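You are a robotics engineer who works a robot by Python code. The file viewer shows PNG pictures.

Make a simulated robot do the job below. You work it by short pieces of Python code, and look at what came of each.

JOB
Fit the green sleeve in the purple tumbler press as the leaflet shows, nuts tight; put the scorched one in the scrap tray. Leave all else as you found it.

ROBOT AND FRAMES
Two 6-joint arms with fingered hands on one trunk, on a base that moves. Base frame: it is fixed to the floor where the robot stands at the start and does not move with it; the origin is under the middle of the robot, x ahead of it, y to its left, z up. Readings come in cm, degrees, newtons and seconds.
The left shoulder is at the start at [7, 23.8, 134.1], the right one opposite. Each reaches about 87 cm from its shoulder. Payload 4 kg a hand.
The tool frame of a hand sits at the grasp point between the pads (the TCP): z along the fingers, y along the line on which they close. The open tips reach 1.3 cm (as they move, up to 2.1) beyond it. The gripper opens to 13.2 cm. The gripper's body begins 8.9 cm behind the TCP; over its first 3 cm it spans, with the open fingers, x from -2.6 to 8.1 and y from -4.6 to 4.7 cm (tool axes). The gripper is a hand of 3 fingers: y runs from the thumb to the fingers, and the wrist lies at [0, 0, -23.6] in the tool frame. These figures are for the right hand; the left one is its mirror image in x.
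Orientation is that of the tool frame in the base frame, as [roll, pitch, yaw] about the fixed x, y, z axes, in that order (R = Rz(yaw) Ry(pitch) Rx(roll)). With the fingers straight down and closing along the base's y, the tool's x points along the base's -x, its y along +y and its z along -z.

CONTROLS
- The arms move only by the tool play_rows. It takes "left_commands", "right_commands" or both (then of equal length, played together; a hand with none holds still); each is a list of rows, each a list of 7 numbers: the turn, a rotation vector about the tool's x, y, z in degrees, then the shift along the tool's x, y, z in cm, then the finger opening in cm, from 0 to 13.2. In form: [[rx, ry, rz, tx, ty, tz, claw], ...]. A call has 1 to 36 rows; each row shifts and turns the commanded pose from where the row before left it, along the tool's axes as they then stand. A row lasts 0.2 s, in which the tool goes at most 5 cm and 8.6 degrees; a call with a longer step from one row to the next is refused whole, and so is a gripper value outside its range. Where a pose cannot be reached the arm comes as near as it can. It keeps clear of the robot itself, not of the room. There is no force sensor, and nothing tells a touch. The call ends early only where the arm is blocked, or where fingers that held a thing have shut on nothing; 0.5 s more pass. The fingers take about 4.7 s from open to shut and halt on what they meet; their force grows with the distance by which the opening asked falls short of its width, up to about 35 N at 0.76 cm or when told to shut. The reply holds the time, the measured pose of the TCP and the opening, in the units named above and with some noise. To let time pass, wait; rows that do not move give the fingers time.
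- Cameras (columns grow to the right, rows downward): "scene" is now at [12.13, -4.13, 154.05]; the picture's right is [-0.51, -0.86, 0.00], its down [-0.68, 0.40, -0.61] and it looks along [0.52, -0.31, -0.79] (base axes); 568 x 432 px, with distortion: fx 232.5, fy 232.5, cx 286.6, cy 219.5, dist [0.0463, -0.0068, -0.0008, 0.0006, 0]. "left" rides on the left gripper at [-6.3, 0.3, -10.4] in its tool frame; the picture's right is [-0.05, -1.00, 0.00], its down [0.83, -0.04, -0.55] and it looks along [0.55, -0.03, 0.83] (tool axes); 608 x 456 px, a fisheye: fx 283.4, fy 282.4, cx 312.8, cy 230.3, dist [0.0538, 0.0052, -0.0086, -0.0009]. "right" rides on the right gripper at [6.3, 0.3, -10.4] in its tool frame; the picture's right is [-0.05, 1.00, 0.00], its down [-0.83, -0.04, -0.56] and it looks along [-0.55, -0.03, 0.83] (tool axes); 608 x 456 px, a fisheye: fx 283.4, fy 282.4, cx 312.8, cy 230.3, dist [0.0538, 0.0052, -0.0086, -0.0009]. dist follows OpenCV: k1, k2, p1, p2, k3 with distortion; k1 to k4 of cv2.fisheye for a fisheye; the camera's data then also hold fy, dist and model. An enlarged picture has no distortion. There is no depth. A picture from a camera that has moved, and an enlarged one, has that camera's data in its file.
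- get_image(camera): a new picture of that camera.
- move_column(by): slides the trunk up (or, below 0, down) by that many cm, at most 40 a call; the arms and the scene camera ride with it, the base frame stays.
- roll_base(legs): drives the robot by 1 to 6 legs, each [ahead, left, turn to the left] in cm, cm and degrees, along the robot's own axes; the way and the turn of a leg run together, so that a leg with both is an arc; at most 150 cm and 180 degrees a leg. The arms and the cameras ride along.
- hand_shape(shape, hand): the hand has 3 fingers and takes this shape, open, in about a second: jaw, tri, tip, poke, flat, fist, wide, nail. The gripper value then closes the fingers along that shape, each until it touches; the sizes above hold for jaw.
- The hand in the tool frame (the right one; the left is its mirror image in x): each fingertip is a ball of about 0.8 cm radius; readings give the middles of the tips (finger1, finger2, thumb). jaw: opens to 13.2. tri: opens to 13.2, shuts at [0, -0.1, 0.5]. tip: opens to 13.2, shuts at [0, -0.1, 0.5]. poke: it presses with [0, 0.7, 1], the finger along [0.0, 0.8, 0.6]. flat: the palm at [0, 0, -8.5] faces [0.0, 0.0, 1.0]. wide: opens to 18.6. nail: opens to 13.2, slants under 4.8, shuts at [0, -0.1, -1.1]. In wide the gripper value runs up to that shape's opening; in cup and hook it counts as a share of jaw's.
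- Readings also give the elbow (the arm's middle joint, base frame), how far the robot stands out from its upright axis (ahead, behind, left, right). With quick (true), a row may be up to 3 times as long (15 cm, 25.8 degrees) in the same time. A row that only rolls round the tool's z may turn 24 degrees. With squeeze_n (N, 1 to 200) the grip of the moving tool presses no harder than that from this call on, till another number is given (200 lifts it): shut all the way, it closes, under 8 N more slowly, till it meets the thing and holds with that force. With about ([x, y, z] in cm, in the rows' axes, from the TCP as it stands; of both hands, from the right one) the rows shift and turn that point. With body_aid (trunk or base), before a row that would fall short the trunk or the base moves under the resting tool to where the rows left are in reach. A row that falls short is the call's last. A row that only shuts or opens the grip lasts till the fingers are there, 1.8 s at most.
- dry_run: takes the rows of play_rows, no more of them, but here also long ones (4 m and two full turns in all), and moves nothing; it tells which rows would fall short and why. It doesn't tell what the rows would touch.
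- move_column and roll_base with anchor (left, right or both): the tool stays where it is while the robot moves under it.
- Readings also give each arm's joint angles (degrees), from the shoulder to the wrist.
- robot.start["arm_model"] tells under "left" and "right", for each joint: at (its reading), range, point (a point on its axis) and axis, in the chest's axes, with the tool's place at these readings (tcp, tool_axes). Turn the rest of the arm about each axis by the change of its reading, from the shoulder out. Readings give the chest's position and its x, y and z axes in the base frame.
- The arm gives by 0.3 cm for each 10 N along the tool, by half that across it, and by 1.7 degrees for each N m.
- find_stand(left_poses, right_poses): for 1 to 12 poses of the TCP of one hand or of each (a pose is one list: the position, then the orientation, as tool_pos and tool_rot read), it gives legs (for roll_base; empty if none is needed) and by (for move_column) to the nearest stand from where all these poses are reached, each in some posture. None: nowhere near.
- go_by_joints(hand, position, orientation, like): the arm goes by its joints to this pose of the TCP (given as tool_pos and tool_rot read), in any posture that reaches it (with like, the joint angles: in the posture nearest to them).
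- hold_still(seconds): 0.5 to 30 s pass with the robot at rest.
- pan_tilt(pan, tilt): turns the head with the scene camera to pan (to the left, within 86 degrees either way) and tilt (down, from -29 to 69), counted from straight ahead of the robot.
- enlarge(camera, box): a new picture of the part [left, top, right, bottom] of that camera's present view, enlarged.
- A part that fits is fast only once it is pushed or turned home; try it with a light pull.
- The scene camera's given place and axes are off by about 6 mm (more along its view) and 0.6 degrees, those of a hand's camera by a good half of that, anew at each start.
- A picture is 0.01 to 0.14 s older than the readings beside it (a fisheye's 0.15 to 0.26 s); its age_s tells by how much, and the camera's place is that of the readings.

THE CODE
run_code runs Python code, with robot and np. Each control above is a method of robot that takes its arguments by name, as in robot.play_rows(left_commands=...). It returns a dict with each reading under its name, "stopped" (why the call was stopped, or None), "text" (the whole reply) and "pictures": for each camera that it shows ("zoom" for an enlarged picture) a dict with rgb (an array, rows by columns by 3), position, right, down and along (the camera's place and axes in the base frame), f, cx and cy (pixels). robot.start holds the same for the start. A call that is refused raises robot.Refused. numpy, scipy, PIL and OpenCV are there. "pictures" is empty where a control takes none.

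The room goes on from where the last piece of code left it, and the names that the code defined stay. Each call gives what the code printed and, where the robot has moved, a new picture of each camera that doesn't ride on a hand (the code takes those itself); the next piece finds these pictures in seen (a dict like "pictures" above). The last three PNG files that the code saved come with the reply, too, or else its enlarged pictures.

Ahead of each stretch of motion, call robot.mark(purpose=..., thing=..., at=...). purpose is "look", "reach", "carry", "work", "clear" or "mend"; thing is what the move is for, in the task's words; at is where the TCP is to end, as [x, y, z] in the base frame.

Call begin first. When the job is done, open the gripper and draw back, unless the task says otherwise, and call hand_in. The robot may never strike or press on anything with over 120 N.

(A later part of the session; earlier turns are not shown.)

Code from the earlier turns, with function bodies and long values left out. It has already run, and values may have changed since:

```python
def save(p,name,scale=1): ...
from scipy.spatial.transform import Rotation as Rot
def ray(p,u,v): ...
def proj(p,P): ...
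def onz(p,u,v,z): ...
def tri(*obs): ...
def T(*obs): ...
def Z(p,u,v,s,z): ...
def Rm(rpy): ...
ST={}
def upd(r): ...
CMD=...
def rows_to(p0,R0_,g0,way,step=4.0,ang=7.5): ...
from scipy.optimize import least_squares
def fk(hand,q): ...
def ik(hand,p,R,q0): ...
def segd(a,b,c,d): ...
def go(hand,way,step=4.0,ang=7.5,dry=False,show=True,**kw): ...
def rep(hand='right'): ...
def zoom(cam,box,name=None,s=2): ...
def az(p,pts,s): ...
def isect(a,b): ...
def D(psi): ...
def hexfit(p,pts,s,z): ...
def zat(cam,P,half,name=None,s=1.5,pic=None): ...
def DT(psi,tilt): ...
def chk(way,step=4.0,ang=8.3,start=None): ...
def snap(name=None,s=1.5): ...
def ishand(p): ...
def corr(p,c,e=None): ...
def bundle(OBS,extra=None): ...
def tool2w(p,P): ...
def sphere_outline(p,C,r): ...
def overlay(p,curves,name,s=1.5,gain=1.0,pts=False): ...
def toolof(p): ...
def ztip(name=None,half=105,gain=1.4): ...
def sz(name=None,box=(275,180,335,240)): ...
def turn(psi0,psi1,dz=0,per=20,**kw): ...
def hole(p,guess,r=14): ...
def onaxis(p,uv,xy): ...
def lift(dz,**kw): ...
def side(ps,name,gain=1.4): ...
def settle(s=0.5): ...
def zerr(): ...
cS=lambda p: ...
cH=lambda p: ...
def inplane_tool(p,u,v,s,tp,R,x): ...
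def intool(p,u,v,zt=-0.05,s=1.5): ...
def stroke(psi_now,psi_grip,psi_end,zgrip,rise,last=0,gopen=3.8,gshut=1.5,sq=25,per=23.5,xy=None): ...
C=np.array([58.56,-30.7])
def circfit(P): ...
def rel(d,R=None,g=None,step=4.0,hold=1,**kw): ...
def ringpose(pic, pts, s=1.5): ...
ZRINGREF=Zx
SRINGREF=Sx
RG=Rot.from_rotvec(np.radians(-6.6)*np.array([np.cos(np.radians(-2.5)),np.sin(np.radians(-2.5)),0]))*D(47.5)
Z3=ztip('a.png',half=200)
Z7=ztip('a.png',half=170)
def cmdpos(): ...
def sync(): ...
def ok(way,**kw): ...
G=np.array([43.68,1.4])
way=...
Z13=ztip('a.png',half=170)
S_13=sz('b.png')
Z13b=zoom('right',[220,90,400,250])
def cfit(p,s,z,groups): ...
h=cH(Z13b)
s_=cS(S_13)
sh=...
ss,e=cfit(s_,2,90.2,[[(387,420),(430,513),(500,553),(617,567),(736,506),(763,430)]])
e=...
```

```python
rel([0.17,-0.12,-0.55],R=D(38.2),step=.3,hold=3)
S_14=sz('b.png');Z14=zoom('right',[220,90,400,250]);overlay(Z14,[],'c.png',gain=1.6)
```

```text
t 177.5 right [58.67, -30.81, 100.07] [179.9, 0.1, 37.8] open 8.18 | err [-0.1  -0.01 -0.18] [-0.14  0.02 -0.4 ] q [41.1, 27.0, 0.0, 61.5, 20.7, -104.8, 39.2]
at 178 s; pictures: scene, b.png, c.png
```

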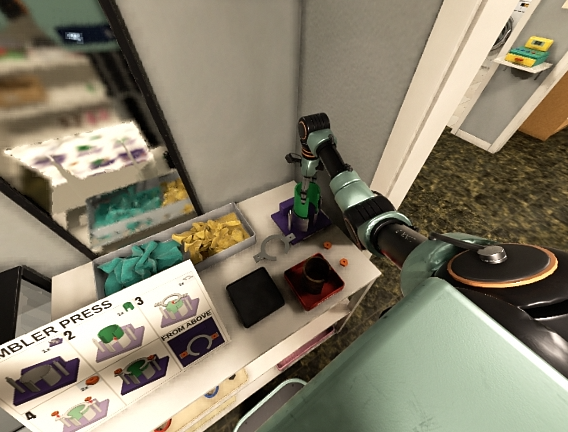

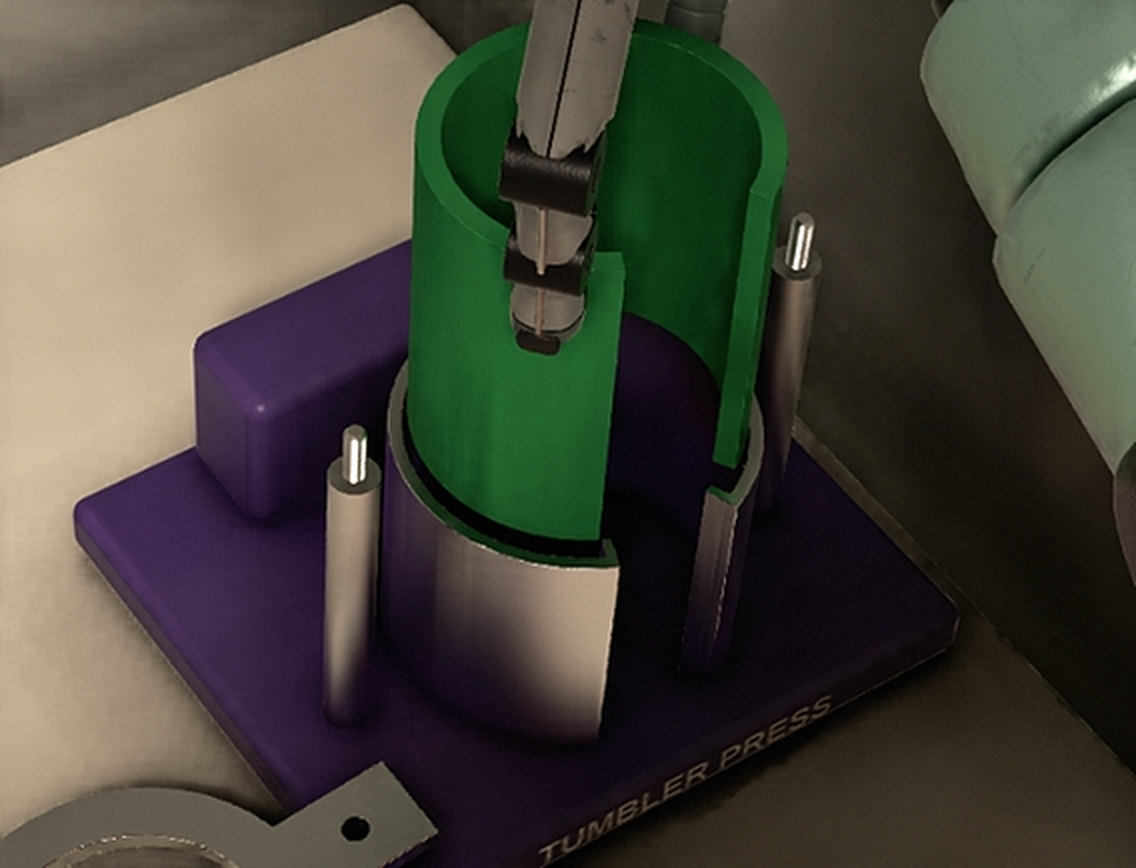

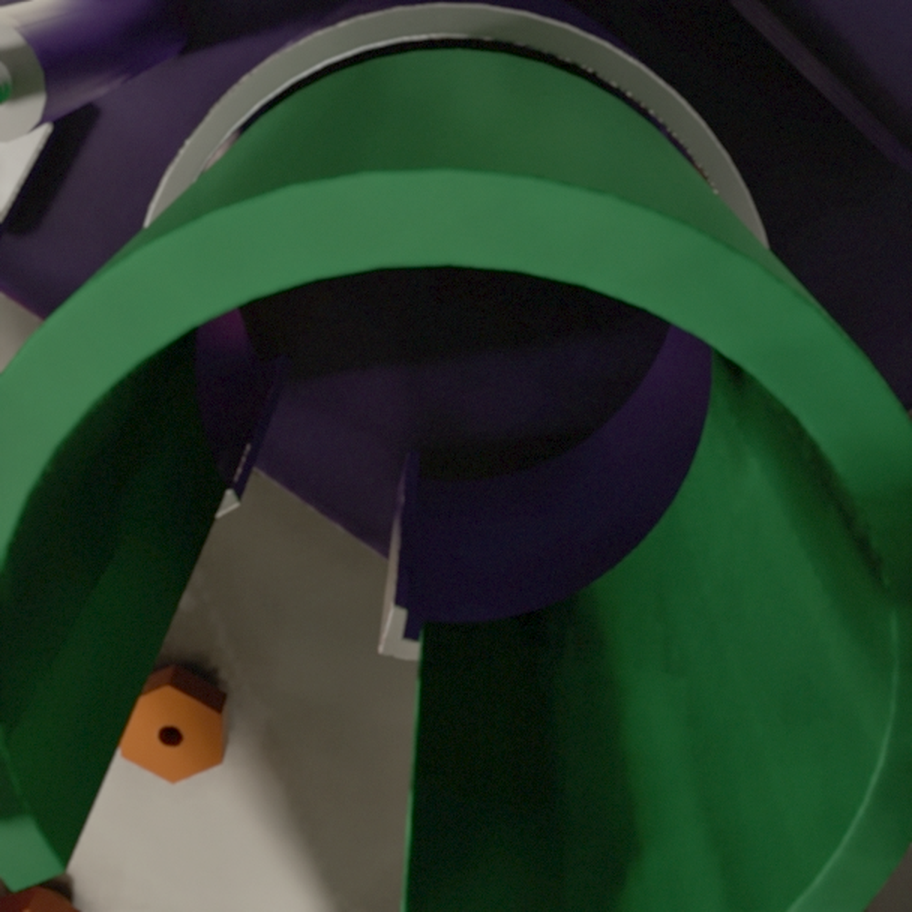

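```python
rel([-0.03,0.02,-1.1],step=.22,hold=2)
S_15=sz('b.png');Z15=zoom('right',[220,90,400,250]);overlay(Z15,[],'c.png',gain=1.6)
```

```text
t 179.2 right [58.6, -30.65, 98.96] [180.0, 0.1, 37.8] open 8.18 | err [-0.14  0.13 -0.19] [-0.06  0.08 -0.4 ] q [40.8, 26.6, 0.0, 60.3, 20.3, -103.3, 39.0]
at 179 s; pictures: scene, b.png, c.png
```

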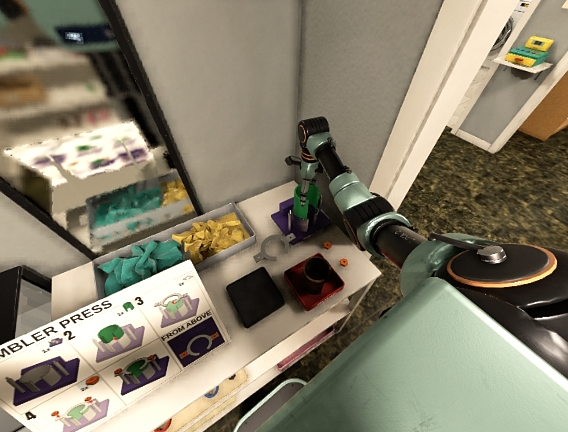

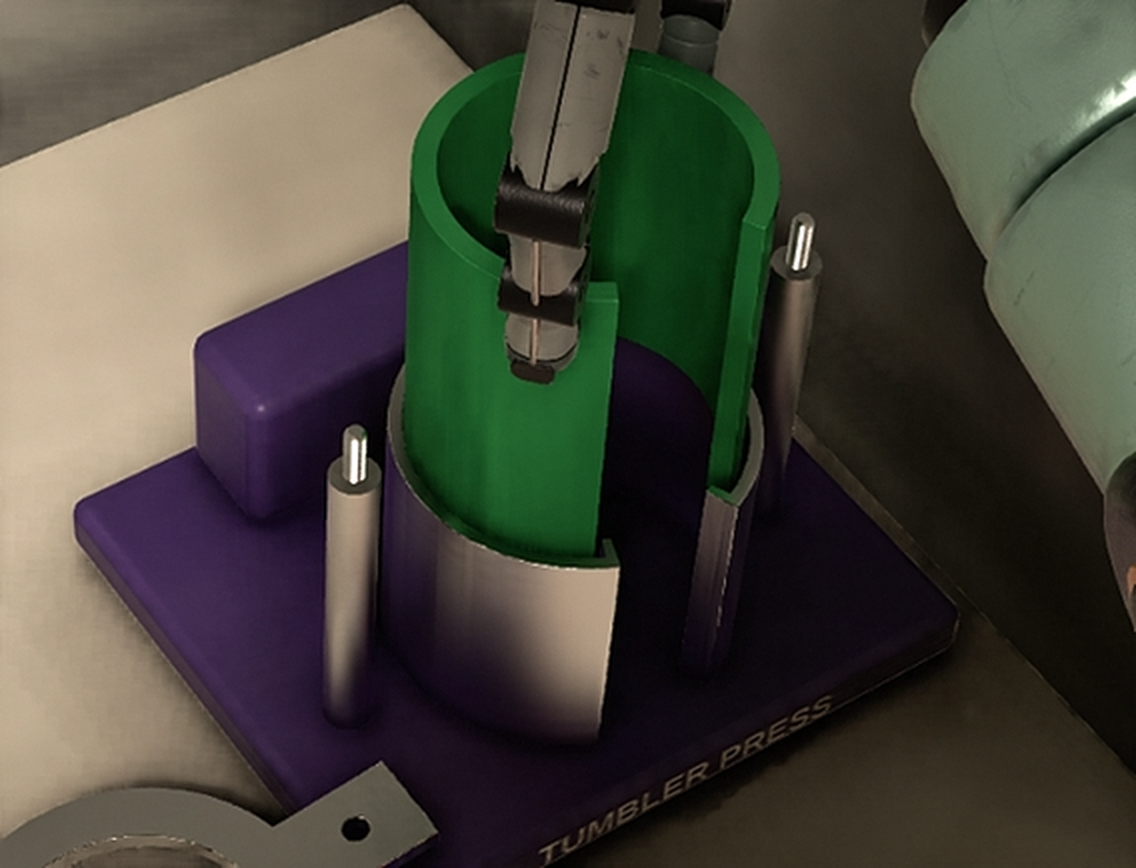

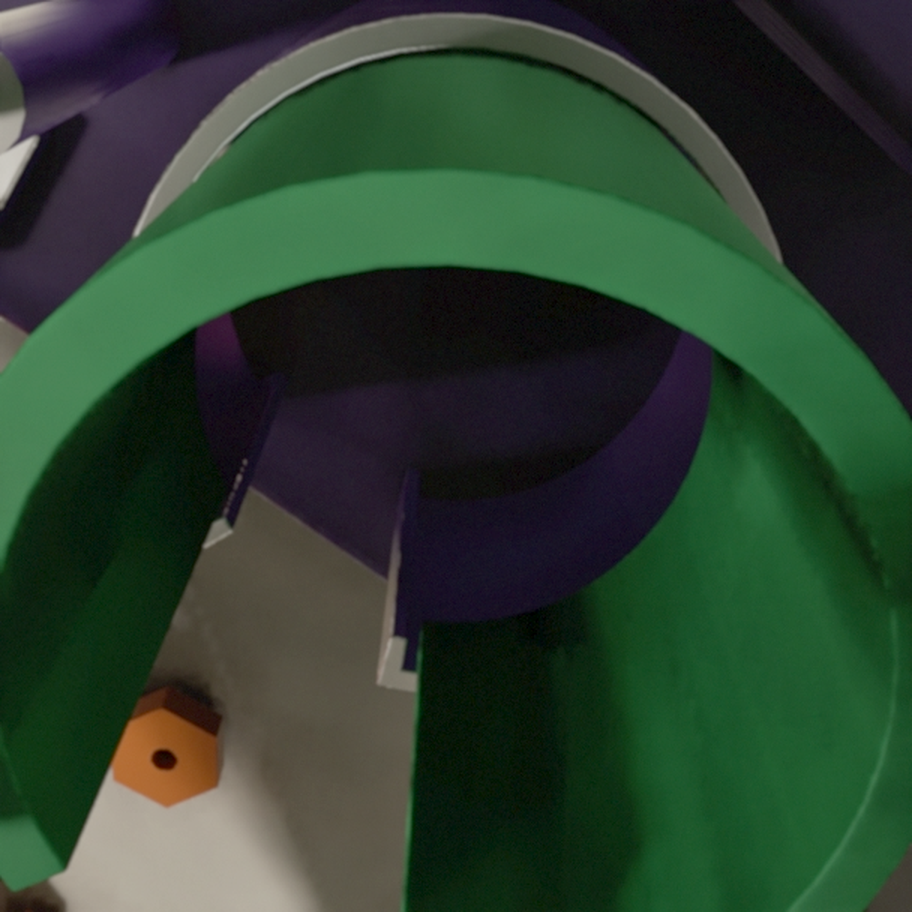

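```python
p=CMD['right'][0].copy();xy=p[:2]+[-0.06,0.03]
go('right',[([*xy,92.4],None,None,.9),([*xy,91.5],None,None,.23),([*xy,91.5],None),([*xy,91.5],None)])
Z16=ztip('a.png',half=170);print(Z16['tp']);S_16=sz('b.png')
```

```text
t 182.3 right [58.68, -30.72, 91.79] [179.9, 0.1, 37.8] open 8.17 | err [0.   0.03 0.29] [-0.14  0.02 -0.4 ] q [40.3, 24.1, 0.0, 48.4, 18.0, -91.1, 36.4]
[ 58.84 -30.82  91.65]
at 182 s; pictures: scene, a.png, b.png
```

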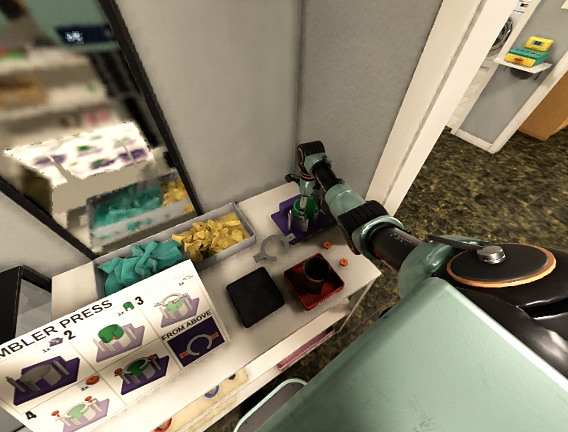

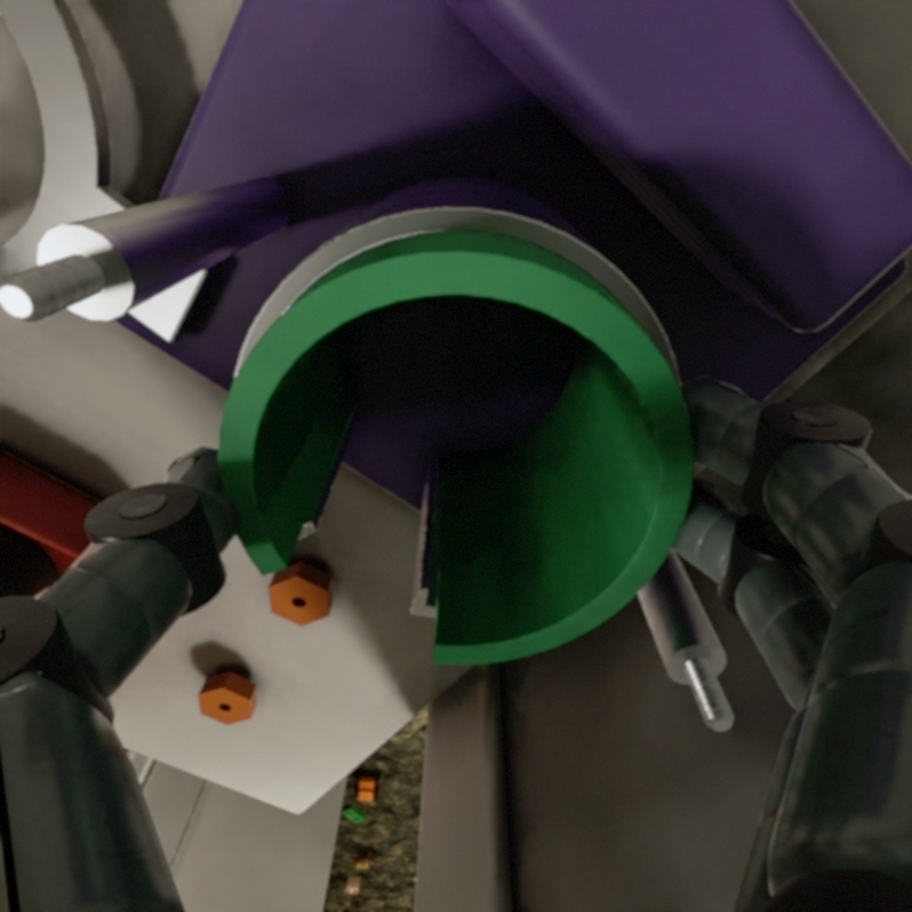

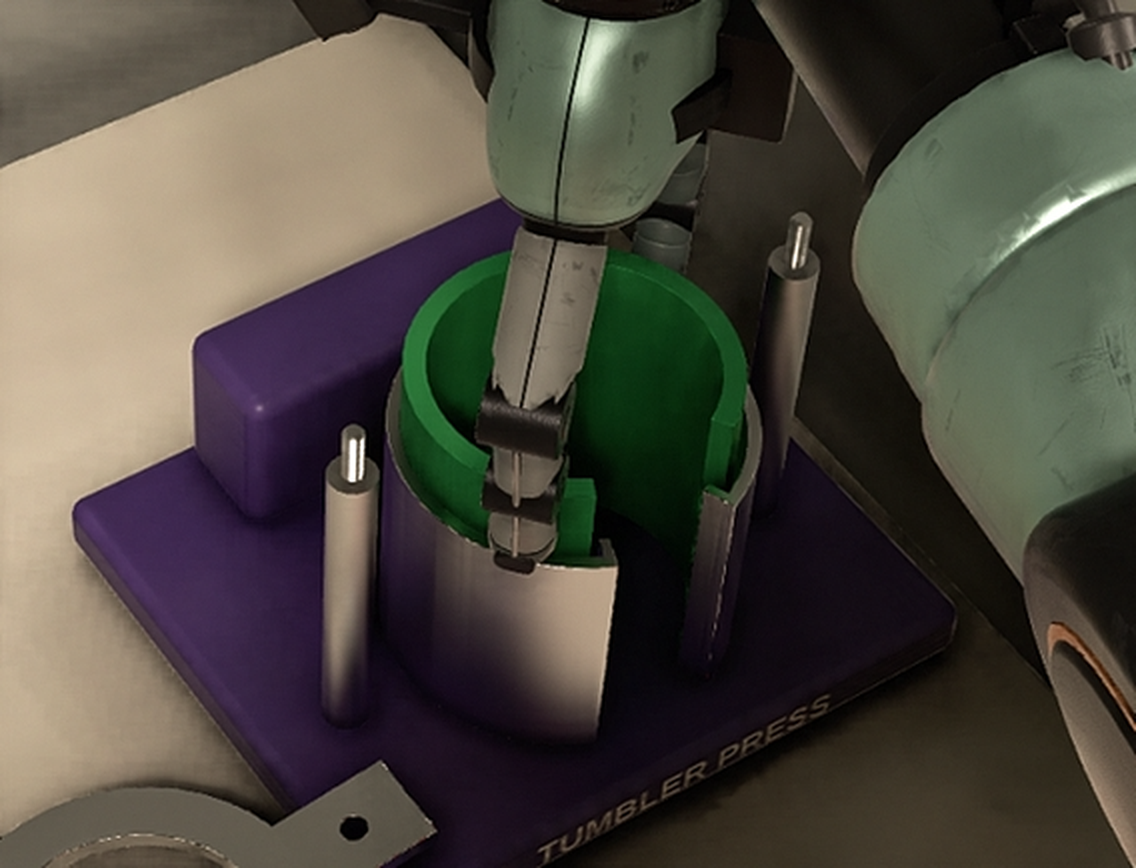

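```python
xr,tr_=ringpose(ZRINGREF,[(126,256),(190,140),(601,664),(668,630),(271,381),(345,294),(543,616),(616,571)])
x3,t3=ringpose(Z3,[(118,251),(185,135),(607,677),(674,641),(266,380),(343,293),(545,626),(621,583)])
def ringT(x): return x[:3],Rot.from_euler('xyz',x[3:],degrees=True)
pr,Rr=ringT(xr);_,Rt=toolof(ZRINGREF)
REL_p=Rr.inv().apply(tr_-pr);REL_R=Rr.inv()*Rt
p3,R3_=ringT(x3);PGp=p3+R3_.apply(REL_p);PGR=R3_*REL_R
print(PGp,PGR.as_euler('xyz',degrees=True),np.degrees((PGR*RG.inv()).as_rotvec()))
robot.mark(purpose='clear',thing='green sleeve',at=[*C,97])
p=CMD['right'][0].copy()
go('right',[(p+[0,0,.2],None),(p+[0,0,.2],None,10.1)])
assert ST['right_opening']>9.6
sync()
robot.mark(purpose='reach',thing='clamp ring',at=[float(v) for v in PGp])
way=[([*C,94.5],None,None,1.5),([*C,97],None,10.5,2.6),([56.5,-20,97.3],D(44),11.5),([PGp[0],PGp[1]+.3,94.5],RG,11.9),(PGp+[0,.3,2.6],None,None,3),(PGp+[0,.15,1.6],None,None,.5),(PGp+[0,.15,1.6],None),(PGp+[0,.15,1.6],None),(PGp+[0,.15,1.6],None)]
ok(way);go('right',way)
Z17=ztip('a.png',half=200);print(Z17['tp']);S_17=sz('b.png')
```

```text
ring world [ 58.63 -30.7   94.05  -0.62   0.99  -1.83] rms 0.87 minus tool [ 0.08  0.03 -0.14] in tool [0.08 0.04 0.14]
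ring world [ 55.51 -13.92  82.05  -8.59   1.48  -2.5 ] rms 1.15 minus tool [0.14 0.1  0.25] in tool [ 0.14  0.05 -0.26]
[ 55.43 -13.93  82.2 ] [175.49   6.67  46.91] [-1.36  0.91 -0.37]
t 184.4 right [58.72, -30.71, 91.87] [179.9, 0.1, 37.8] open 9.8 | err [0.04 0.04 0.17] [-0.14  0.02 -0.4 ] q [39.8, 24.2, 0.0, 49.3, 18.3, -91.4, 36.6]
sync [-0.02  0.09  0.02]
t 188.1 right [55.44, -13.82, 83.94] [175.8, 4.9, 47.2] open 11.85 | err [ 0.01 -0.04  0.14] [ 0.15 -0.06 -0.12] q [25.8, 3.6, 0.0, 64.0, -3.3, -89.7, 41.2]
[ 55.46 -13.71  83.77]
at 188 s; pictures: scene, a.png, b.png
```

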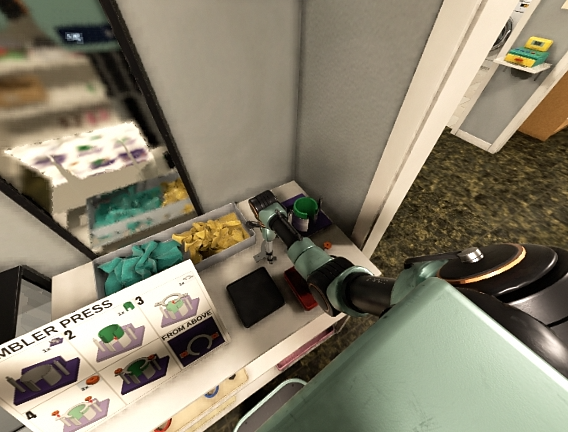

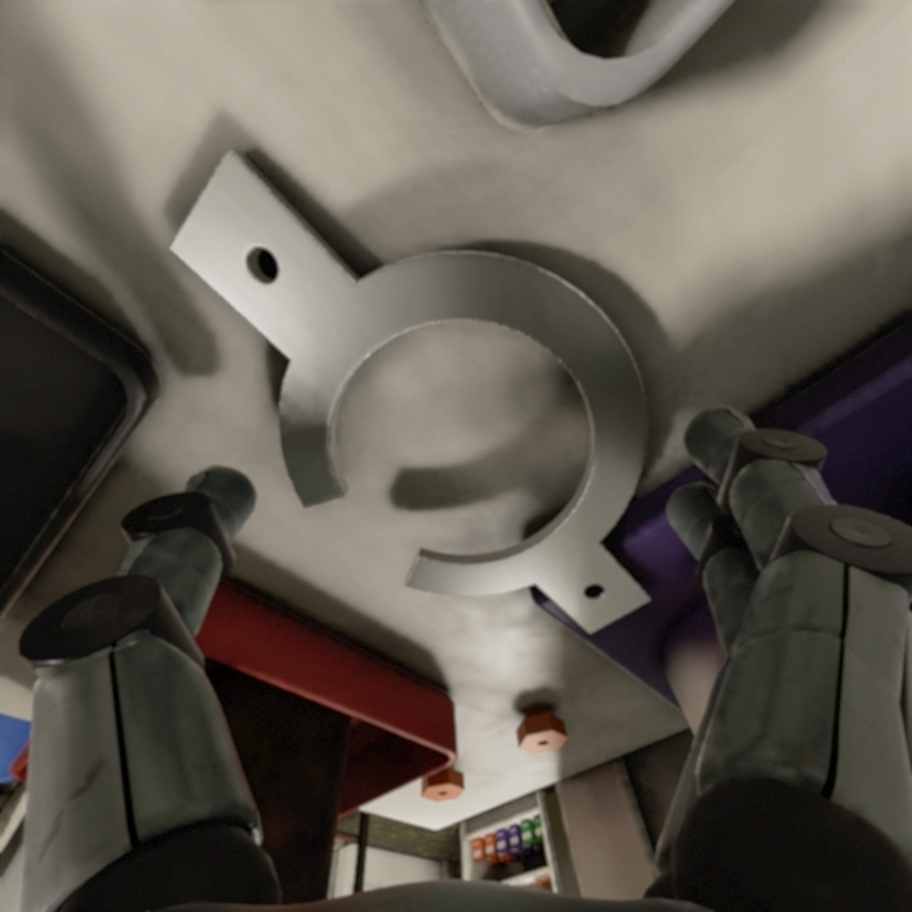

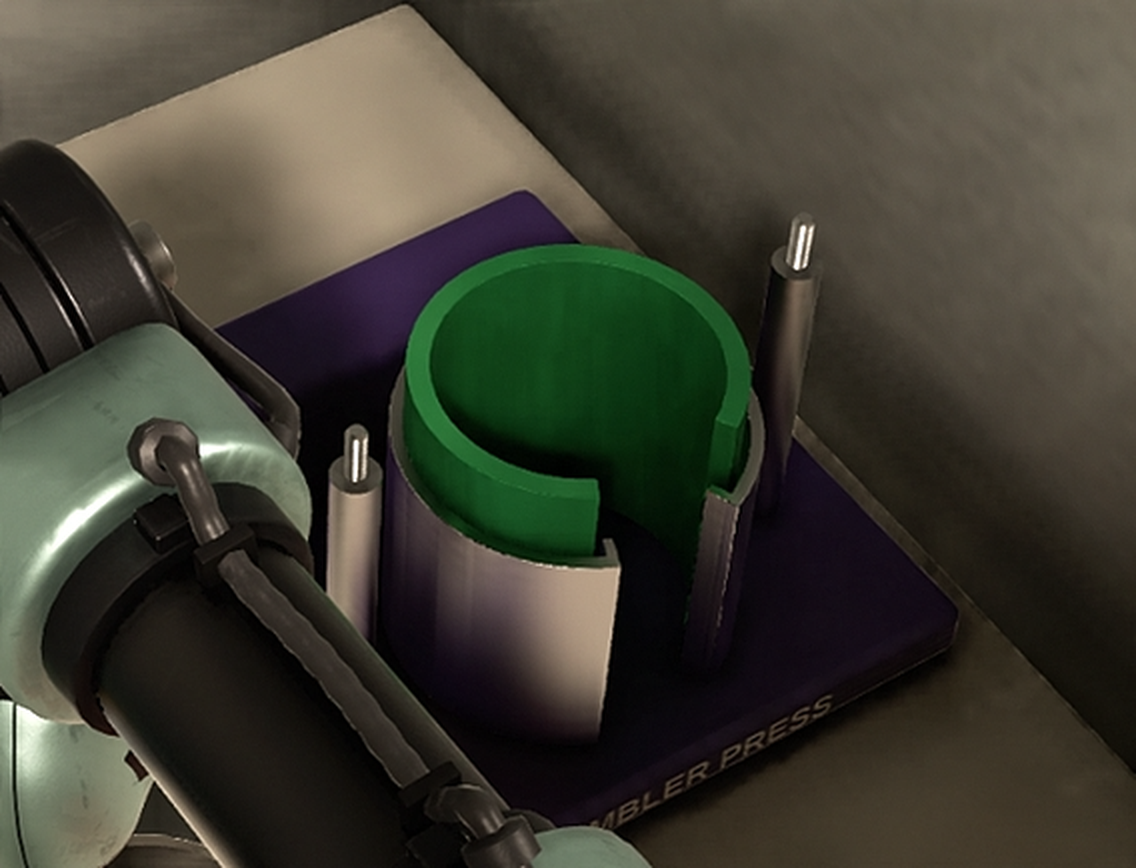

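```python
x,t=ringpose(Z17,[(170,248),(229,150),(591,634),(652,600),(290,359),(358,280),(535,585),(602,542)])
p3,R3_=ringT(x);P2=p3+R3_.apply(REL_p);R2_=R3_*REL_R
print(P2,P2-t,np.degrees((R2_*RG.inv()).as_rotvec()))
RG2=Rot.from_rotvec(((R2_*RG.inv()).as_rotvec()+(PGR*RG.inv()).as_rotvec())/2)*RG
tgt=CMD['right'][0]+(P2-t)+[0,0,-0.07];print(tgt)
assert np.linalg.norm(tgt-PGp)<0.3
tgt=(tgt+PGp+[0,0,-.07])/2
go('right',[(tgt,RG2,None,.55),(tgt,None),(tgt,None),(tgt,None,9.6),(tgt,None)],squeeze_n=16)
Z18=ztip('a.png',half=200);print(Z18['tp'],ST['right_fingertips'])
```

```text
ring world [ 55.52 -13.75  82.    -8.81   1.21  -2.43] rms 1.01 minus tool [ 0.07 -0.04 -1.76] in tool [ 0.17 -0.05  1.76]
[ 55.44 -13.76  82.15] [-0.02 -0.05 -1.62] [-1.6   0.65 -0.3 ]
[ 55.42 -13.83  82.11]
t 190.6 right [55.38, -13.79, 82.06] [175.3, 6.6, 46.7] open 10.5 | err [-0.04  0.09 -0.06] [ 0.05 -0.05 -0.23] q [27.2, 2.7, 0.0, 58.4, -5.7, -86.5, 42.1]
[ 55.43 -13.8   82.04] [[1.26, 5.9, 0.59], [-1.17, 5.95, 0.6], [0.04, -6.25, 0.54]]
at 191 s; pictures: scene, a.png
```

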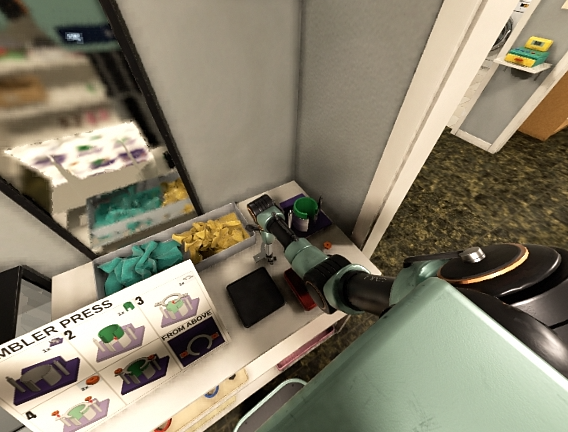

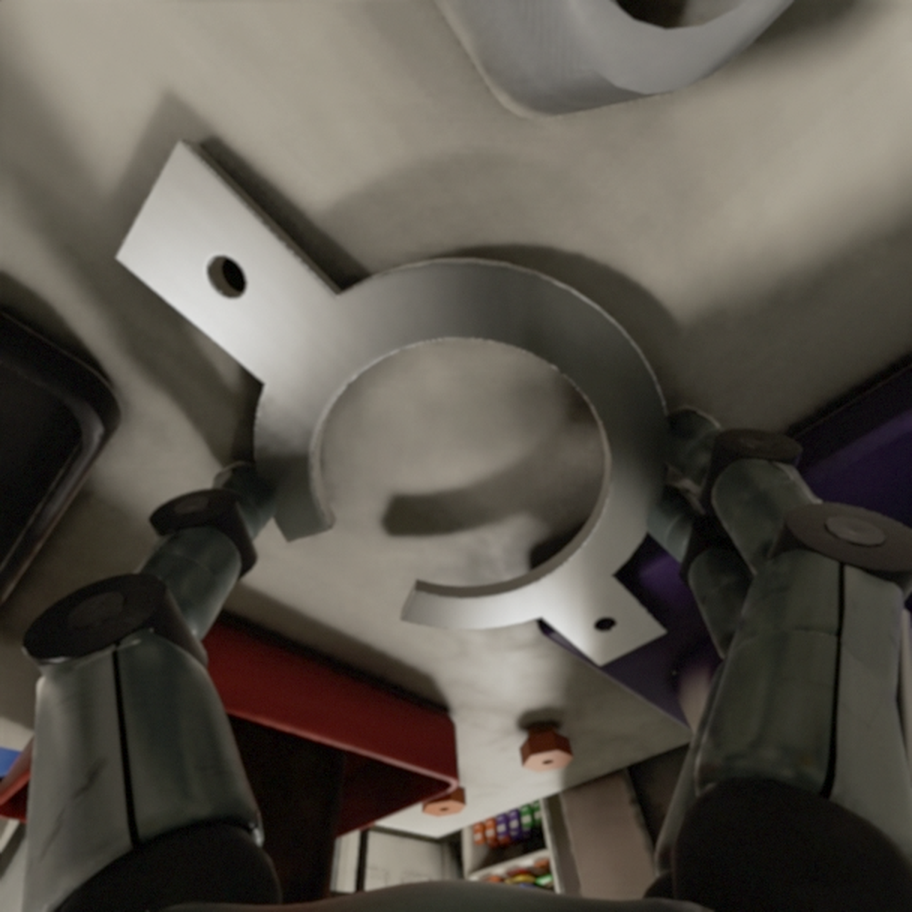

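```python
robot.mark(purpose='carry',thing='clamp ring',at=[*C,93.15])
rel([0,0.1,1.2],step=.4,hold=0)
assert ST['right_opening']>10.3
p=CMD['right'][0]
way=[([p[0],p[1],86],None,None,1.4),([p[0],p[1],96],D(47.5),None,3),([57,-22,97],None,None,3),([58.55,-30.72,96.8],None,None,2.2),([58.55,-30.72,95.25],None,None,.5)]+[([58.55,-30.72,95.25],None)]*3
ok(way);go('right',way)
Z19=ztip('a.png',half=200);print(Z19['tp'],ST['right_fingertips']);S_19=sz('b.png')
```

```text
t 191.7 right [55.34, -13.66, 83.29] [175.3, 6.6, 46.7] open 10.41 | err [-0.08  0.12 -0.03] [ 0.05 -0.05 -0.23] q [26.7, 2.7, 0.0, 61.5, -5.6, -89.1, 41.9]
t 196.0 right [58.51, -30.88, 95.26] [-179.9, 0.1, 47.2] open 10.4 | err [-0.04 -0.16  0.01] [-0.01  0.14 -0.3 ] q [39.4, 25.7, 0.0, 55.7, 19.8, -97.5, 28.5]
[ 58.46 -30.76  95.14] [[1.26, 5.9, 0.59], [-1.17, 5.95, 0.6], [0.04, -6.25, 0.54]]
at 196 s; pictures: scene, a.png, b.png
```

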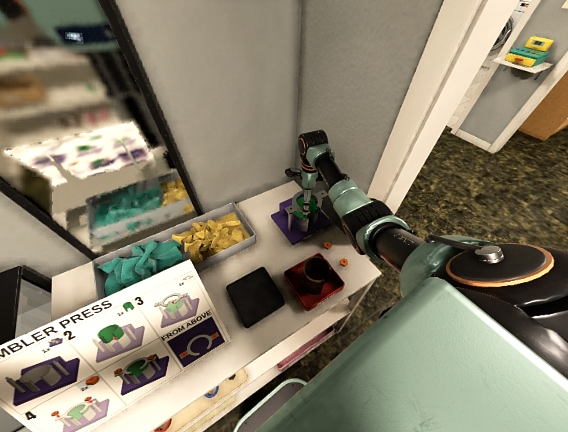

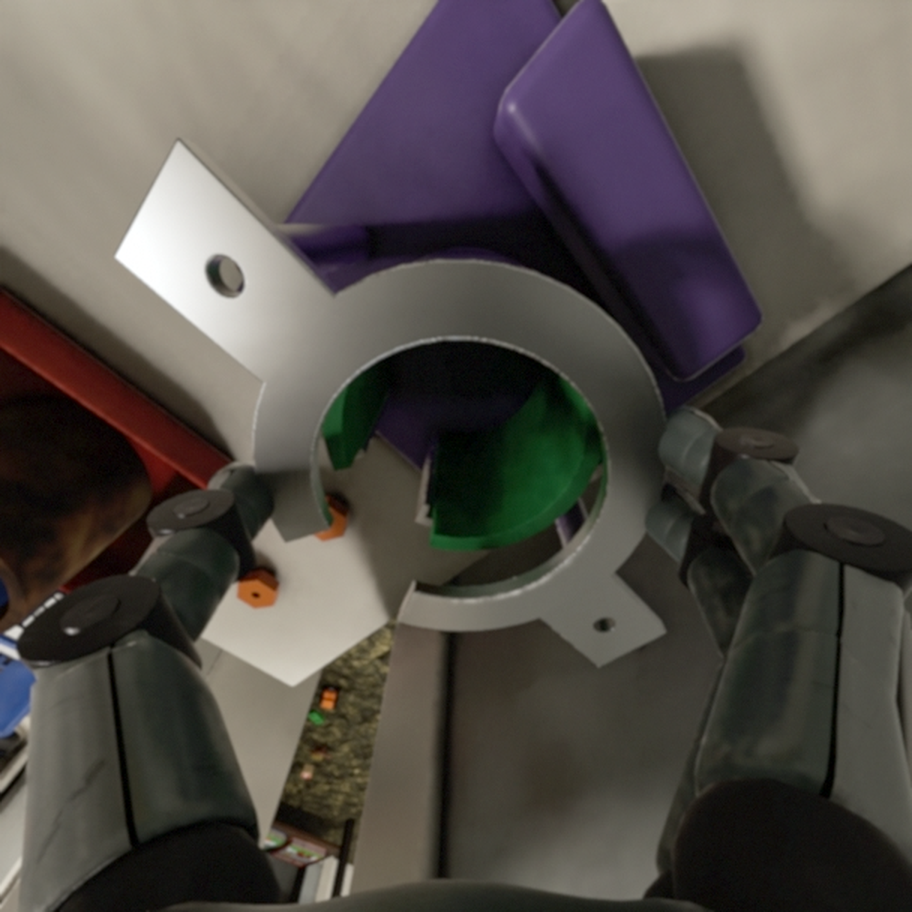

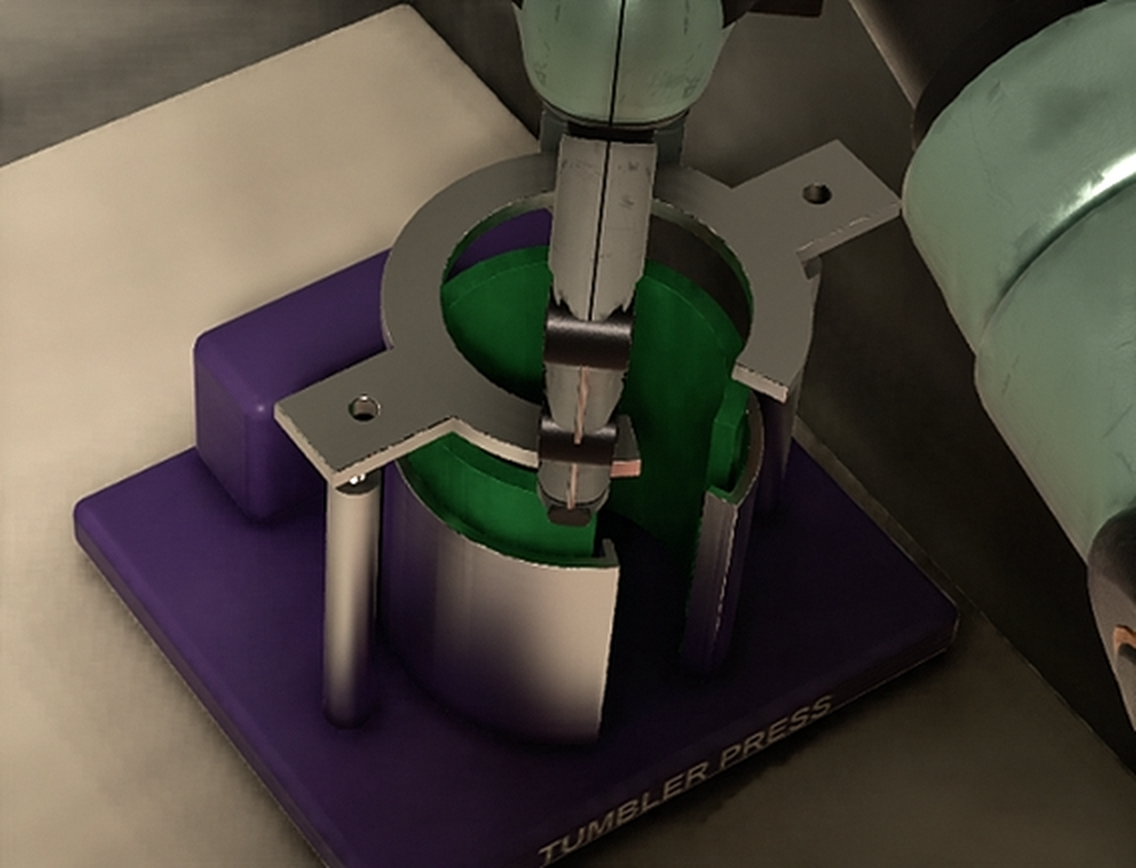

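```python
x,t=ringpose(Z19,[(115,258),(177,139),(598,667),(666,632),(264,384),(337,295),(541,618),(614,573)])
pr_,Rr_=ringT(x)
print('vs ref',x-xr)
for z in (95.0,95.15):
    print(z,'L',Z(cS(S_19),364,407,2,z)-Z(cS(S_19),355.5,428,2,94.1),'R',Z(cS(S_19),817,193,2,z)-Z(cS(S_19),802.5,217,2,94.1))
print('holes',T((cS(S_19),364,407,2),(cH(Z19),224.5,276,1.5)),T((cS(S_19),817,193,2),(cH(Z19),604,625,1.5)))
print('studs',Z(cS(S_19),355.5,428,2,94.1),Z(cS(S_19),802.5,217,2,94.1))
print('ref holes',T((cS(SRINGREF),367,430,2),(cH(ZRINGREF),235,274.5,1.5)),T((cS(SRINGREF),812,213,2),(cH(ZRINGREF),606,623,1.5)))
zl=zoom('right',[135,75,205,145]);zr=zoom('right',[360,270,430,340]);side([zl,zr],'a.png')
```

```text
ring world [ 58.46 -30.65  95.14  -0.41   0.41  -2.24] rms 0.97 minus tool [-0.    0.11  0.  ] in tool [ 0.08 -0.08 -0.  ]
vs ref [-0.17  0.05  1.09  0.2  -0.58 -0.42]
95.0 L [-0.19 -0.1   0.9 ] R [-0.16 -0.23  0.9 ]
95.15 L [-0.3  -0.02  1.05] R [-0.27 -0.11  1.05]
holes (array([ 58.73, -23.47,  95.23]), [0.09, 0.09]) (array([ 58.11, -38.01,  95.17]), [0.07, 0.07])
studs [ 59.03 -23.57  94.1 ] [ 58.44 -38.    94.1 ]
ref holes (array([ 58.85, -23.45,  94.  ]), [0.02, 0.02]) (array([ 58.34, -37.94,  94.13]), [0.0, 0.0])
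at 196 s; pictures: a.png
```

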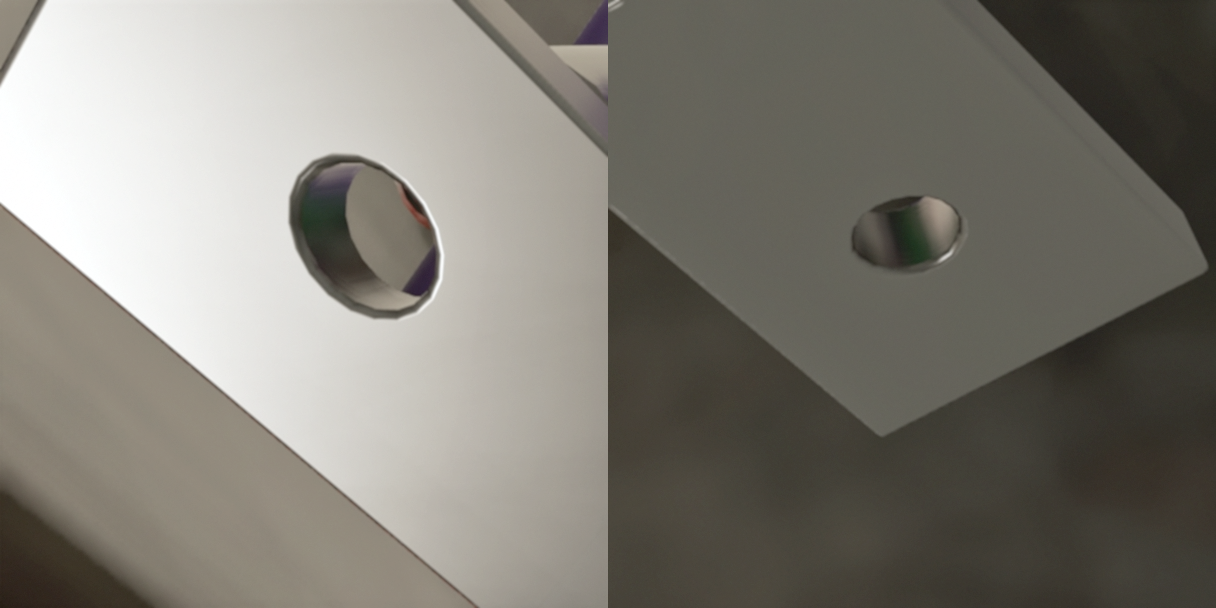

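```python
p=CMD['right'][0]+[0.25,0.04,-0.2]
go('right',[(p,D(47.8)),(p,None),(p+[0,0,-0.7],None,None,.18),(p+[0,0,-0.7],None),(p+[0,0,-0.7],None),(p+[0,0,-0.7],None)])
Z20=ztip('a.png',half=200);print(Z20['tp']);S_20=sz('b.png')
```

```text
t 197.9 right [58.61, -30.7, 94.29] [-179.8, 0.4, 47.7] open 10.32 | err [-0.19 -0.02 -0.06] [-0.16  0.42 -0.1 ] q [40.2, 25.0, 0.0, 53.1, 18.8, -95.8, 27.6]
[ 58.71 -30.84  94.29]
at 198 s; pictures: scene, a.png, b.png
```

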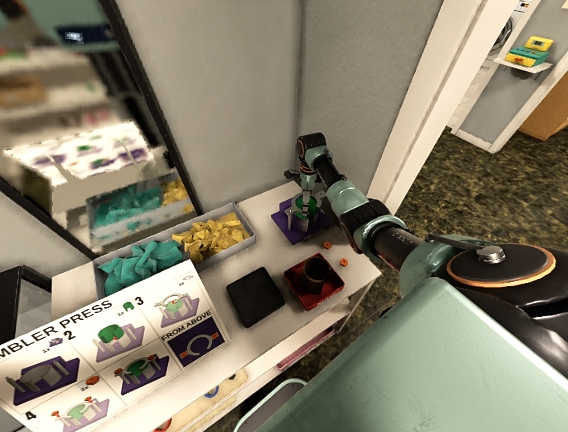

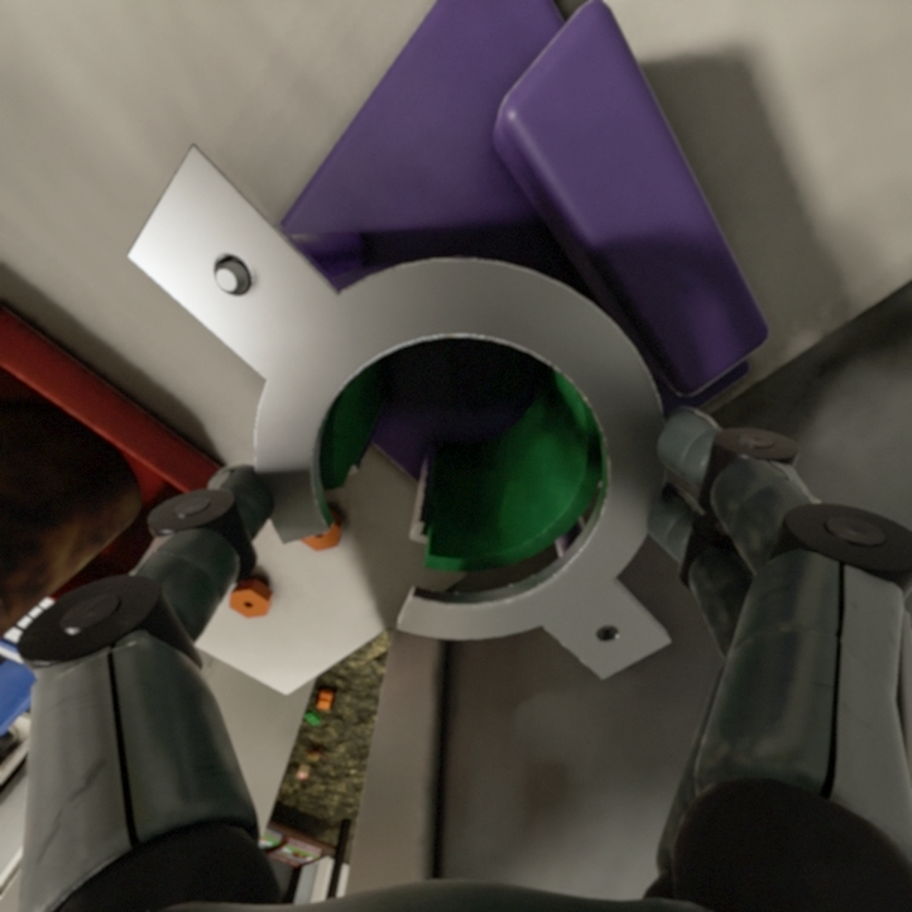

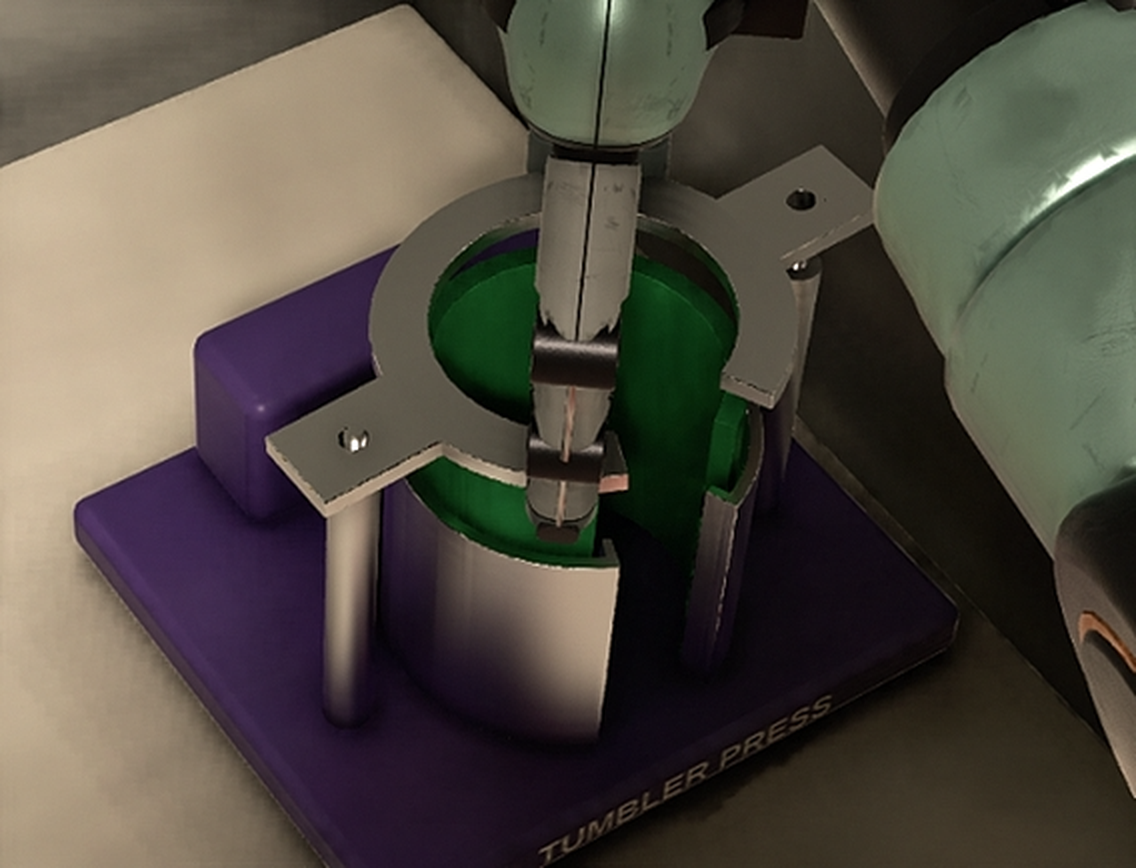

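```python
zr=zoom('right',[375,290,420,335]);overlay(zr,[],'a.png',gain=1.5)
zs=zat('scene',[58.35,-38,94],9,'b.png',s=2)
print('holes',T((cS(S_20),353,439,2),(cH(Z20),232.5,275,1.5)),T((cS(S_20),801,199,2),(cH(Z20),608,633,1.5)))
print('studs',T((cS(S_20),355.5,430,2),(cH(Z20),227,278,1.5)),Z(cS(S_20),355.5,430,2,94.15),Z(cS(S_20),802.5,217,2,94.15))
x,t=ringpose(Z20,[(127,258),(193,145),(604,680),(671,642),(265,380),(340,293),(543,625),(617,578)])
```

```text
holes (array([ 58.92, -23.44,  93.85]), [0.02, 0.02]) (array([ 58.5 , -37.9 ,  94.79]), [0.01, 0.01])
studs (array([ 58.91, -23.48,  94.18]), [0.0, 0.0]) [ 58.93 -23.5   94.15] [ 58.4  -37.96  94.15]
ring world [ 58.72 -30.7   94.31  -3.99   3.7   -1.75] rms 1.06 minus tool [0.01 0.15 0.02] in tool [ 0.11 -0.09 -0.02]
at 198 s; pictures: a.png, b.png
```

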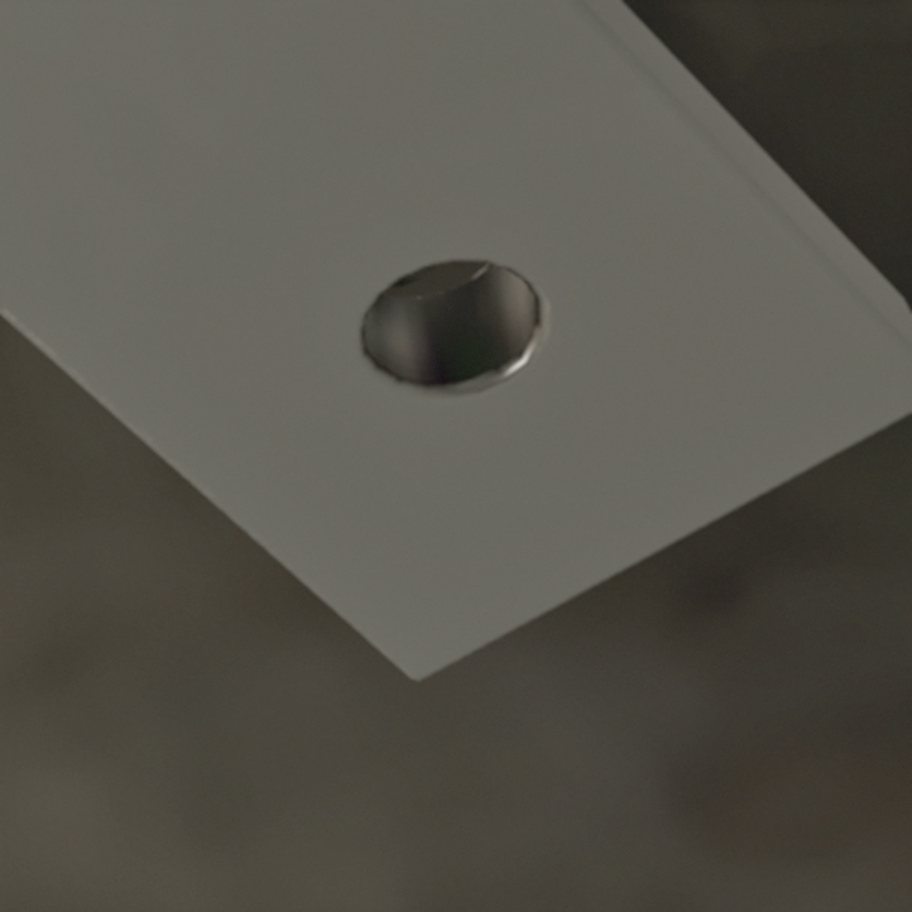

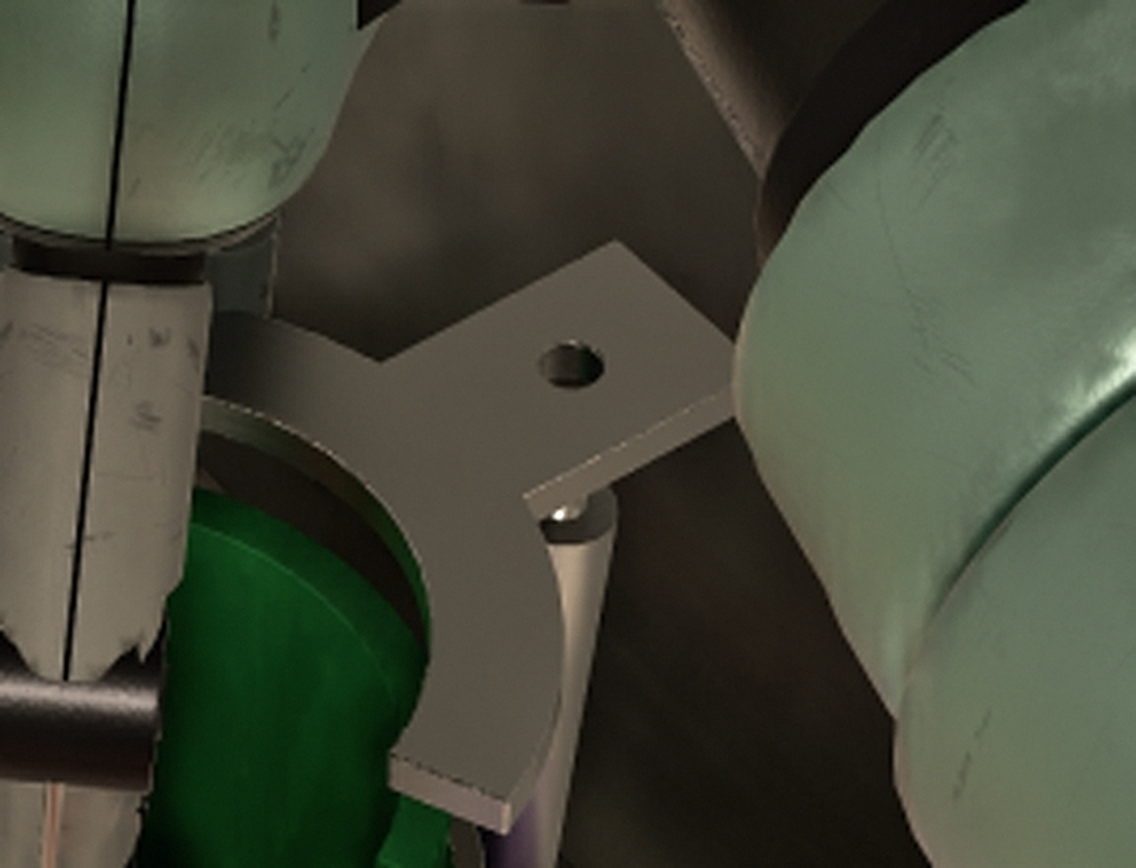

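```python
p=CMD['right'][0]+[-0.08,-0.03,0.0];Rn=D(47.4)
Rl=Rot.from_rotvec(np.radians([2.0,-1.8,0]))*Rn
go('right',[(p,Rn),(p,None),(p+[0,0,-0.15],Rl,None,.05),(p+[0,0,-0.15],None),(p+[0,0,-0.15],None),(p+[0,0,-0.15],None)])
Z21=ztip('a.png',half=200);print(Z21['tp']);S_21=sz('b.png')
```

```text
t 199.6 right [58.71, -30.82, 94.3] [179.7, -2.8, 47.2] open 10.32 | err [-0.01 -0.11  0.1 ] [-0.14 -0.32 -0.22] q [38.2, 26.6, 0.0, 55.3, 23.2, -94.5, 28.1]
[ 58.68 -30.86  94.04]
at 200 s; pictures: scene, a.png, b.png
```

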